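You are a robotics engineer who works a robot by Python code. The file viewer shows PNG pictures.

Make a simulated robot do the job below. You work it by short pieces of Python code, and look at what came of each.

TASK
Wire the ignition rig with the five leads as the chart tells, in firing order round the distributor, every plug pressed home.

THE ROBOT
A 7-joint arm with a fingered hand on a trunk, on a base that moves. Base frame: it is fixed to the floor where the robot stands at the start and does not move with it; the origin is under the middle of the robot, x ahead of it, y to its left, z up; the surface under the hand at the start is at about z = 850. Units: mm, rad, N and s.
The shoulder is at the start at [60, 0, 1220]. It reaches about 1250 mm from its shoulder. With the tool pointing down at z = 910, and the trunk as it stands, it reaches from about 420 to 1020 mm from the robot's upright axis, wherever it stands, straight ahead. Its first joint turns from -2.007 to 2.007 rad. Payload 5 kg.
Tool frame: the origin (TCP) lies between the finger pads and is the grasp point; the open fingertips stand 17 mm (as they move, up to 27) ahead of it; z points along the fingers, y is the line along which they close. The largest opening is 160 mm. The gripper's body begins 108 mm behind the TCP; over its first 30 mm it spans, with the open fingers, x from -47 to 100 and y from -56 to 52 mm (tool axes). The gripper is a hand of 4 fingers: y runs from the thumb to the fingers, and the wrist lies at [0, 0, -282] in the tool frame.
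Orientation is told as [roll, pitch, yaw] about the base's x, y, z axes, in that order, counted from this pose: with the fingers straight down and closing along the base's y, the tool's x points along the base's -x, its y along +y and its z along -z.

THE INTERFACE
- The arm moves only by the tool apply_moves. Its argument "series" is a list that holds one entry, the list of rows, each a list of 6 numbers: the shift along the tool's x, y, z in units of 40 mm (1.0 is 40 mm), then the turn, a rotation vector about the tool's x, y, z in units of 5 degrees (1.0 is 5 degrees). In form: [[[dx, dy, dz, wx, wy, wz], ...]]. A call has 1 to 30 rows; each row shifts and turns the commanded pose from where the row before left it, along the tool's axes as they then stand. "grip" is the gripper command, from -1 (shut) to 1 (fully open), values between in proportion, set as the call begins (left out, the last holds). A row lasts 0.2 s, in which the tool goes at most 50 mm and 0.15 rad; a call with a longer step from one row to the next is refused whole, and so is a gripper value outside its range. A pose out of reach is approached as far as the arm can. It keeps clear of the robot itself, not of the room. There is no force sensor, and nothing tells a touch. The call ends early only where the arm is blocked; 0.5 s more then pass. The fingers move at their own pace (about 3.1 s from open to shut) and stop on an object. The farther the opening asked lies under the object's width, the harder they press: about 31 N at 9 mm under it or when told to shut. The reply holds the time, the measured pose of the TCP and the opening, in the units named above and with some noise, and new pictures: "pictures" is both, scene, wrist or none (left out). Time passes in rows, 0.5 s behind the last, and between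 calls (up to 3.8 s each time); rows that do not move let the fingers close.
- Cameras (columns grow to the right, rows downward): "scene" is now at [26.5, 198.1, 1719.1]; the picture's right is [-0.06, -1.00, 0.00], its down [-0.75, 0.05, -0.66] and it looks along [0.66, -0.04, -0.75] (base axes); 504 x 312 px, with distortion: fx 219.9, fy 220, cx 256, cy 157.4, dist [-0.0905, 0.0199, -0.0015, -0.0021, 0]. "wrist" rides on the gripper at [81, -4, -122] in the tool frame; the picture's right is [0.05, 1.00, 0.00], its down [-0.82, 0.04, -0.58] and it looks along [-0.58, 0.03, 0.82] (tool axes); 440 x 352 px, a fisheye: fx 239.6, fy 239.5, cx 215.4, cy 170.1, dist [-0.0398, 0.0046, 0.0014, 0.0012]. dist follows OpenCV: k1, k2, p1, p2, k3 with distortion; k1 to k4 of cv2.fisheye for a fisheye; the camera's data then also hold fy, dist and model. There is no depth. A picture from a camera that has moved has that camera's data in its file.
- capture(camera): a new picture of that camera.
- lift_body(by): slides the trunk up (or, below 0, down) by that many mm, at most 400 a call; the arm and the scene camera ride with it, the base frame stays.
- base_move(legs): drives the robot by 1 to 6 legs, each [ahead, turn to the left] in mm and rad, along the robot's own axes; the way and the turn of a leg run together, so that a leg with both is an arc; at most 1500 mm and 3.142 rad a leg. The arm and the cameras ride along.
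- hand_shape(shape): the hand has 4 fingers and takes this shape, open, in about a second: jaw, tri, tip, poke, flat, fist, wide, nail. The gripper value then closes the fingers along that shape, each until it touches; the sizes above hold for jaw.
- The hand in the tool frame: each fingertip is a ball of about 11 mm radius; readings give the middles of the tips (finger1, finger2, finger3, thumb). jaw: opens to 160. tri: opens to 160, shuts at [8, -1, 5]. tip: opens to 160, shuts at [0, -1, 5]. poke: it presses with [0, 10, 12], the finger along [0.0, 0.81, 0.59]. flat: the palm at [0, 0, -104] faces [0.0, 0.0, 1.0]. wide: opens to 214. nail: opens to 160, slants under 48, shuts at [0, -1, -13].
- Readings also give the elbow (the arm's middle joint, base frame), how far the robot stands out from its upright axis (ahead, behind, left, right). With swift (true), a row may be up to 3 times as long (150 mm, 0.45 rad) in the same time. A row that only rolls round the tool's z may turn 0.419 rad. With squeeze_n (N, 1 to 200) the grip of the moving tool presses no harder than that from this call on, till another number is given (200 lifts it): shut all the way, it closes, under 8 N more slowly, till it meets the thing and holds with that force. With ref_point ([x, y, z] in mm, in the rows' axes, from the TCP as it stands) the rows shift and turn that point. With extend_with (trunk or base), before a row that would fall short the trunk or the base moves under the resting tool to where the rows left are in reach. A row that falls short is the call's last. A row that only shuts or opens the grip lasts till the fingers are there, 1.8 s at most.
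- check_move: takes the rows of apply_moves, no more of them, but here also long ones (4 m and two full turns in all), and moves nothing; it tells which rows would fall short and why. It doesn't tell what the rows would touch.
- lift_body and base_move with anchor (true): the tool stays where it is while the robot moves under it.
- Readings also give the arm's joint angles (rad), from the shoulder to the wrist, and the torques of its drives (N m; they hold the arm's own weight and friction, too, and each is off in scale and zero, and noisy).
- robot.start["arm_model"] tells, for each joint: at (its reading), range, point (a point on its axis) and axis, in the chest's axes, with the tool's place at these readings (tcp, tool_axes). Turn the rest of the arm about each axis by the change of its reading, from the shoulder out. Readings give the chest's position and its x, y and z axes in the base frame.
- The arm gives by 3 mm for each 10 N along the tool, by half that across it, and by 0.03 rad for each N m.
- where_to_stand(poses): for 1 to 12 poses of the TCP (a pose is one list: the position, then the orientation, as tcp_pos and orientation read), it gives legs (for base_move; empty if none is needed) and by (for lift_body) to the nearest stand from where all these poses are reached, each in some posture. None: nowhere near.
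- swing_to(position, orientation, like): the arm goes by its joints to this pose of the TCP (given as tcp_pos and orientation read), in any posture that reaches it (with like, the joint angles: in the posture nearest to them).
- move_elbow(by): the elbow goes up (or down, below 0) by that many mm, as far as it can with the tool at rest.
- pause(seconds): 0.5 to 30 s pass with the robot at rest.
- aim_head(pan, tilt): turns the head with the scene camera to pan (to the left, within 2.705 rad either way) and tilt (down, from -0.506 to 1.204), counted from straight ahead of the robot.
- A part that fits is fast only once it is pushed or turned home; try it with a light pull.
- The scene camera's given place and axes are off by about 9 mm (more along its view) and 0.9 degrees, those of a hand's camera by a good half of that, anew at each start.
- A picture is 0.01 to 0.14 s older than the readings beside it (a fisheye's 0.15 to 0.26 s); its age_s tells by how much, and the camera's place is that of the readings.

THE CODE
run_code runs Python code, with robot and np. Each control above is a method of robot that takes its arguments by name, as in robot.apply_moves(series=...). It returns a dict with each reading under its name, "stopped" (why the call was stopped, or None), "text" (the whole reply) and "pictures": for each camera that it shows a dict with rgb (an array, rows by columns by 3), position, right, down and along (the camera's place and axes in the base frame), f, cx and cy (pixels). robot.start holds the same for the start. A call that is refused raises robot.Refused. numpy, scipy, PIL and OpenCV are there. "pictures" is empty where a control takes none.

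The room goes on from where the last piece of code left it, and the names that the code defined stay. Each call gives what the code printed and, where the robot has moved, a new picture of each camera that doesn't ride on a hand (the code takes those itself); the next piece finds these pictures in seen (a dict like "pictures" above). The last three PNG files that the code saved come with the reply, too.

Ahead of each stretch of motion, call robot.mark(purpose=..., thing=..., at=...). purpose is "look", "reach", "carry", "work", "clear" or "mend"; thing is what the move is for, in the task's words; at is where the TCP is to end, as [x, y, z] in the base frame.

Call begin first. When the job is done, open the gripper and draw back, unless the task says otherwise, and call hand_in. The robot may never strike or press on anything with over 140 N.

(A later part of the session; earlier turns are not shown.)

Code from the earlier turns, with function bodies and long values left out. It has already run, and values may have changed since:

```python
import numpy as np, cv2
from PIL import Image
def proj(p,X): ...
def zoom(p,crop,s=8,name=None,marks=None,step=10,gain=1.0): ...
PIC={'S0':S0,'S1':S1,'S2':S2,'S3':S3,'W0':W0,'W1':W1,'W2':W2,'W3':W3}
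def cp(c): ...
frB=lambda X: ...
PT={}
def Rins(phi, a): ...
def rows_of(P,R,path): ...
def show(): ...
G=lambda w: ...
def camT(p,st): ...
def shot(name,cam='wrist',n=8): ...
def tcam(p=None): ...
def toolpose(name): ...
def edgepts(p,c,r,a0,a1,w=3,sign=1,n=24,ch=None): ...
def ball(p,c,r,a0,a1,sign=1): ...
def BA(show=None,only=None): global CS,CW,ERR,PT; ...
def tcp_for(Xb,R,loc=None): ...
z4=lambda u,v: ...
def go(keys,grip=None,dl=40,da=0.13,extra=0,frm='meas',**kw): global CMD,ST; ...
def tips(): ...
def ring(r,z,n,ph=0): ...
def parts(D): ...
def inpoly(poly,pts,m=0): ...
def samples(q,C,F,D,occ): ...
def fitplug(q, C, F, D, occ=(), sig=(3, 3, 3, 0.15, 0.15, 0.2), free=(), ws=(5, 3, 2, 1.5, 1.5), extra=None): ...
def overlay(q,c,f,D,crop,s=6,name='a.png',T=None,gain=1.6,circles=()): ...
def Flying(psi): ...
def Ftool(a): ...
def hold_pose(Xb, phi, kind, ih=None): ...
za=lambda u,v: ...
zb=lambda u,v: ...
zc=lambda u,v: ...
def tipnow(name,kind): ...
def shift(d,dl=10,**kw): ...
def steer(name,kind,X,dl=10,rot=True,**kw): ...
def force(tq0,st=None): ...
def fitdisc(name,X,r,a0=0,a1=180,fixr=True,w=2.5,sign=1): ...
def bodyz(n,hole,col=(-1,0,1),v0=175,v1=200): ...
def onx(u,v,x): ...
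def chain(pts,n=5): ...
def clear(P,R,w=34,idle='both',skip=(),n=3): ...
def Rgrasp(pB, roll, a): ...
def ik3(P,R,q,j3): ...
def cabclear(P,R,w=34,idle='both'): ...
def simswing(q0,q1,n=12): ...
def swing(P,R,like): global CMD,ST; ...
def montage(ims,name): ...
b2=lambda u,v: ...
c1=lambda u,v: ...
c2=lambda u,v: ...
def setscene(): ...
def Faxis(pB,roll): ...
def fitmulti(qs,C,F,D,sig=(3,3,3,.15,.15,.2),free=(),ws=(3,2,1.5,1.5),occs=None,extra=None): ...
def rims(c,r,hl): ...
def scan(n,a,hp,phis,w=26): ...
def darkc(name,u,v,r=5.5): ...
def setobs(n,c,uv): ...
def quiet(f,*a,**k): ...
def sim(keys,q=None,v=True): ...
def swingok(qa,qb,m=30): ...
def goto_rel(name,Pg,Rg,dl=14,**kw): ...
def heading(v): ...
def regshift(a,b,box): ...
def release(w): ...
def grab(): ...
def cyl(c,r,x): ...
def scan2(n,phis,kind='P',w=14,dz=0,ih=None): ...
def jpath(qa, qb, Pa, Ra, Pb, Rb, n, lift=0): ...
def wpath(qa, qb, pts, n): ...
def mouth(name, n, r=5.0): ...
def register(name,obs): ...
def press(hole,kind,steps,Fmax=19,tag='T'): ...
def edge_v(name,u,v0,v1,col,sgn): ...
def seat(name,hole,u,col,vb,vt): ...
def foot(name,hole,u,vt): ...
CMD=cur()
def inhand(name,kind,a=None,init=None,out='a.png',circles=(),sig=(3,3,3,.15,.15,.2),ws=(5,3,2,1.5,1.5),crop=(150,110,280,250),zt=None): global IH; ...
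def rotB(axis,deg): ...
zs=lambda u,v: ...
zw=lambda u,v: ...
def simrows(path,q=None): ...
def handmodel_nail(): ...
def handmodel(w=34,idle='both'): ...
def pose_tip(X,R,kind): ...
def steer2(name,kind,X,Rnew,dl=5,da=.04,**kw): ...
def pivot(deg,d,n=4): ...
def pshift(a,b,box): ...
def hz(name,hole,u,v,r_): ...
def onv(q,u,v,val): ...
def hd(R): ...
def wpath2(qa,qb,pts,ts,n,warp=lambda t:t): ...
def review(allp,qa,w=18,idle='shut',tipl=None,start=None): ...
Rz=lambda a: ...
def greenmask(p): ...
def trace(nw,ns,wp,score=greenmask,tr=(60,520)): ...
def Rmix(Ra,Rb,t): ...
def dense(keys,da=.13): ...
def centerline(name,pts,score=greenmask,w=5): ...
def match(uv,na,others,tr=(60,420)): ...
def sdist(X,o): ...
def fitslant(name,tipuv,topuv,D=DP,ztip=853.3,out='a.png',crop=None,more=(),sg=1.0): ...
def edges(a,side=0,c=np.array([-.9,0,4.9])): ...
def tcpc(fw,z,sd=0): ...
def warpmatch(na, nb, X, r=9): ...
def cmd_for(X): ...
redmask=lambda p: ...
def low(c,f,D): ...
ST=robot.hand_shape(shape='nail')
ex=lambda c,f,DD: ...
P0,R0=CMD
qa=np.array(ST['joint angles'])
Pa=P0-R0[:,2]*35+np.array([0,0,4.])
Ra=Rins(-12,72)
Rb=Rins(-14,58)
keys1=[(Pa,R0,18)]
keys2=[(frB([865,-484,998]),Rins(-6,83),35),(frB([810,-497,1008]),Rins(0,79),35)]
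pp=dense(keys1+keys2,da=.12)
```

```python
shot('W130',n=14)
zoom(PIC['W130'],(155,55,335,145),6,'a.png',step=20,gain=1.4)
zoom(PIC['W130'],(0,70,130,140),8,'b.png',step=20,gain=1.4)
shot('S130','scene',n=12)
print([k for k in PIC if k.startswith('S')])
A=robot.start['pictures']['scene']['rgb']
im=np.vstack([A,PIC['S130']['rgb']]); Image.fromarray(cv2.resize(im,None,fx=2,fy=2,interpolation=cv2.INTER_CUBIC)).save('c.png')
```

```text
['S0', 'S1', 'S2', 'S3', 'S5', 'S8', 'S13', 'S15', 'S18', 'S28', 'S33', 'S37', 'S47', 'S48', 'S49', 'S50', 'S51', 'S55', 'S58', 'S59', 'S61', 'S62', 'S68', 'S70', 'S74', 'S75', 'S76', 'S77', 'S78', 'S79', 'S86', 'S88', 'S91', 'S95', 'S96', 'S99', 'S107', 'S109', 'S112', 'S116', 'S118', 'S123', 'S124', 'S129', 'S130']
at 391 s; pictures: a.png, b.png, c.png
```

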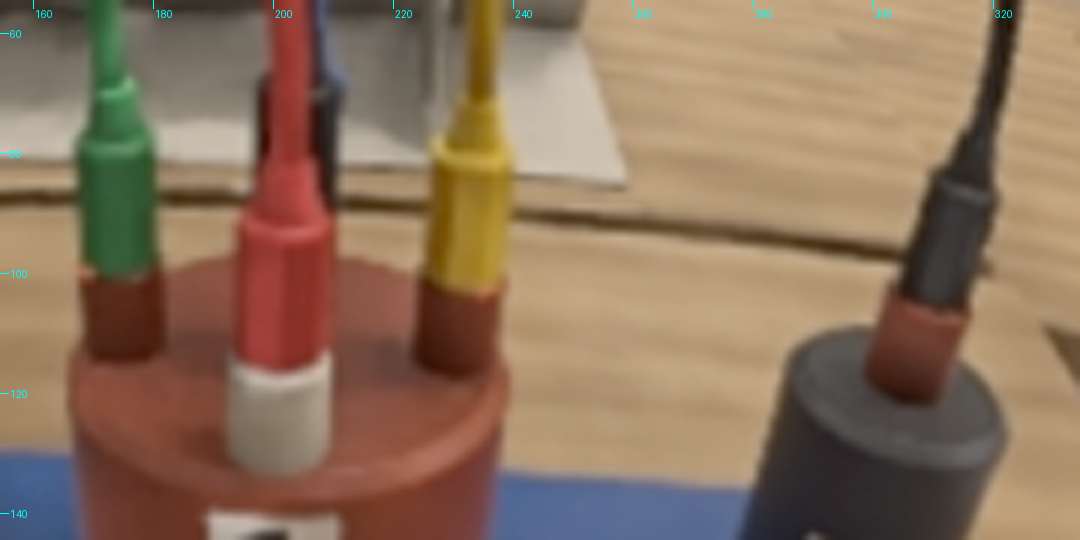

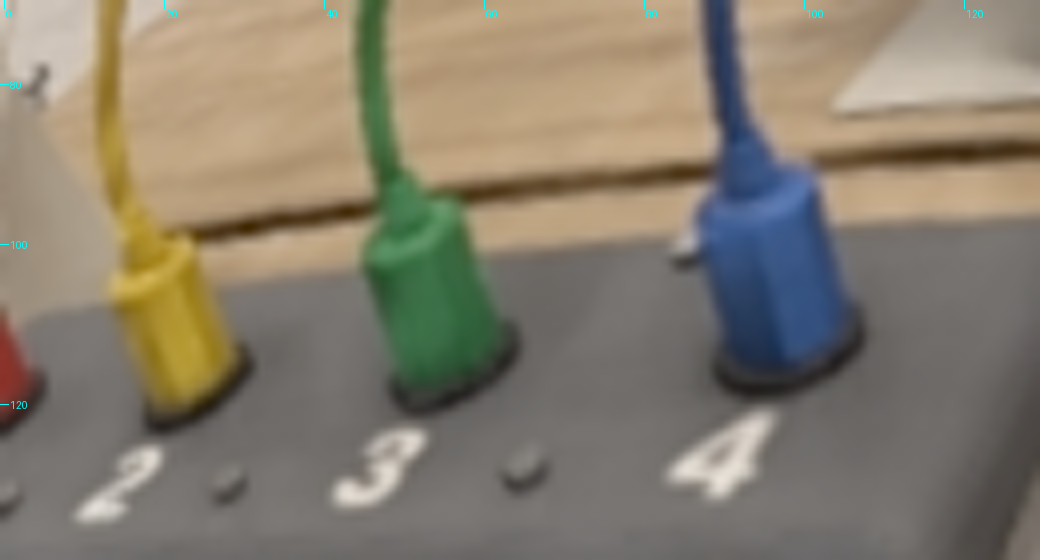

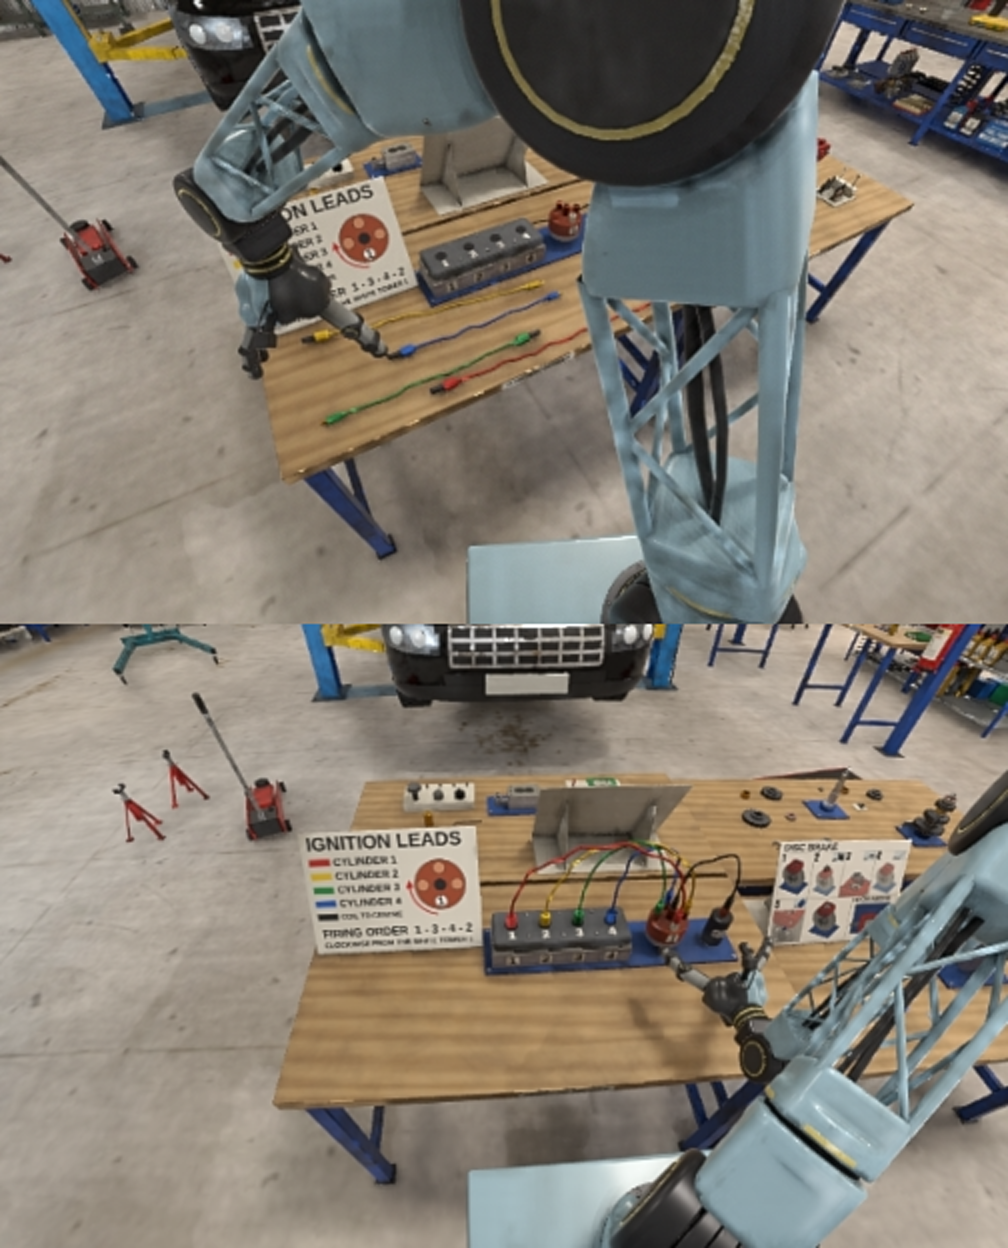

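```python
q=cp('W130'); M=[]
for k in ['t1','tL','tR','tB','tc','coil']:
    M+=list(proj(q,PT[k]+np.array([0,0,27.5])+ring(8.3,0,16)))
zoom(q,(160,45,330,125),6,'a.png',marks=M,step=20,gain=1.7)
for k in ['S0','S1','S2','S3','S5','S8','S13','S130']: print(k,PIC[k]['position'].round() if hasattr(PIC[k]['position'],'round') else PIC[k]['position'],np.round(PIC[k]['along'],2))
ims=[np.array(zoom(PIC[k],(130,70,504,240),3,step=40)) for k in ['S2','S130']]
Image.fromarray(np.vstack(ims)).save('b.png')
zoom(PIC['S130'],(310,110,375,165),14,'c.png',gain=1.4)
```

```text
S0 [  26.  198. 1719.] [ 0.66 -0.04 -0.75]
S1 [ 360.    1. 1719.] [ 0.53 -0.39 -0.75]
S2 [ 279.   44. 1719.] [ 0.65 -0.12 -0.75]
S3 [ 172.   42. 1719.] [ 0.62  0.23 -0.75]
S5 [ 171.   42. 1719.] [ 0.62  0.23 -0.75]
S8 [ 172.   42. 1719.] [ 0.62  0.23 -0.75]
S13 [ 172.   43. 1719.] [ 0.62  0.23 -0.75]
S130 [ 240.   73. 1720.] [ 0.62  0.23 -0.75]
at 391 s; pictures: a.png, b.png, c.png
```

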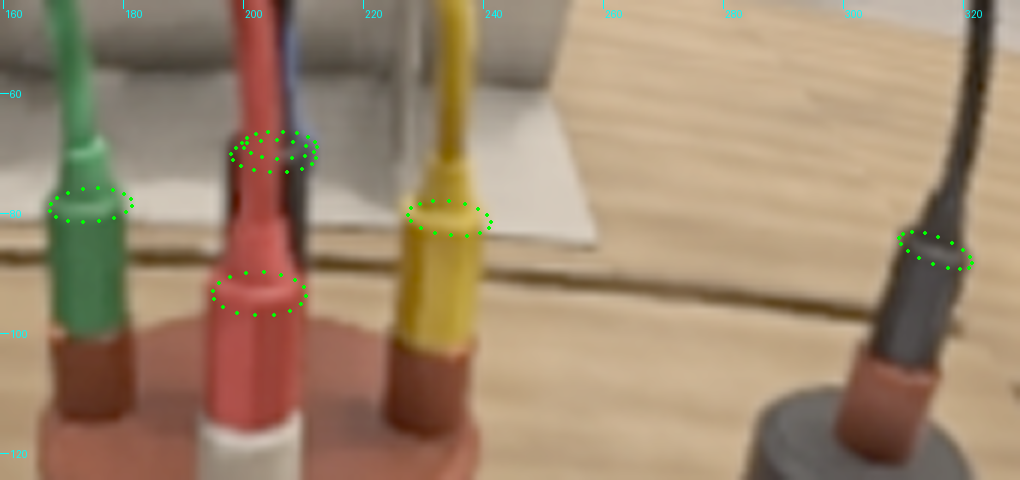

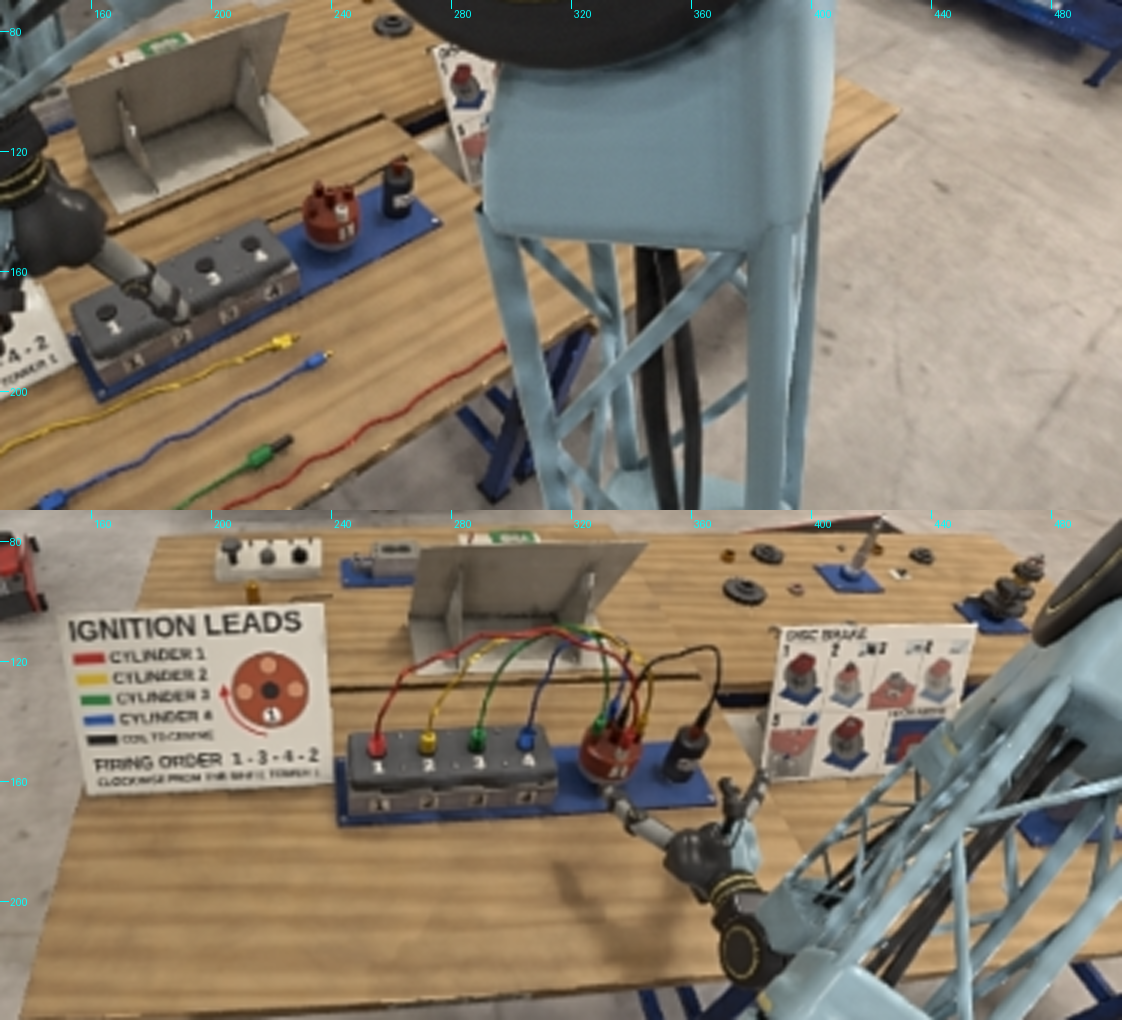

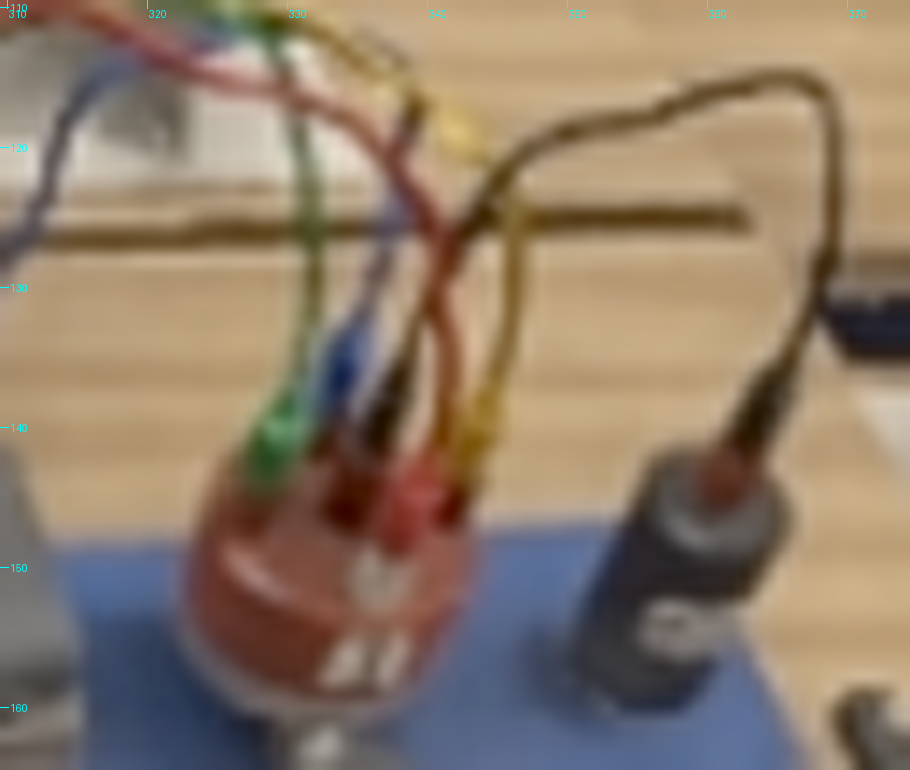

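Request:
hand_in()

```text
Handed in.
```

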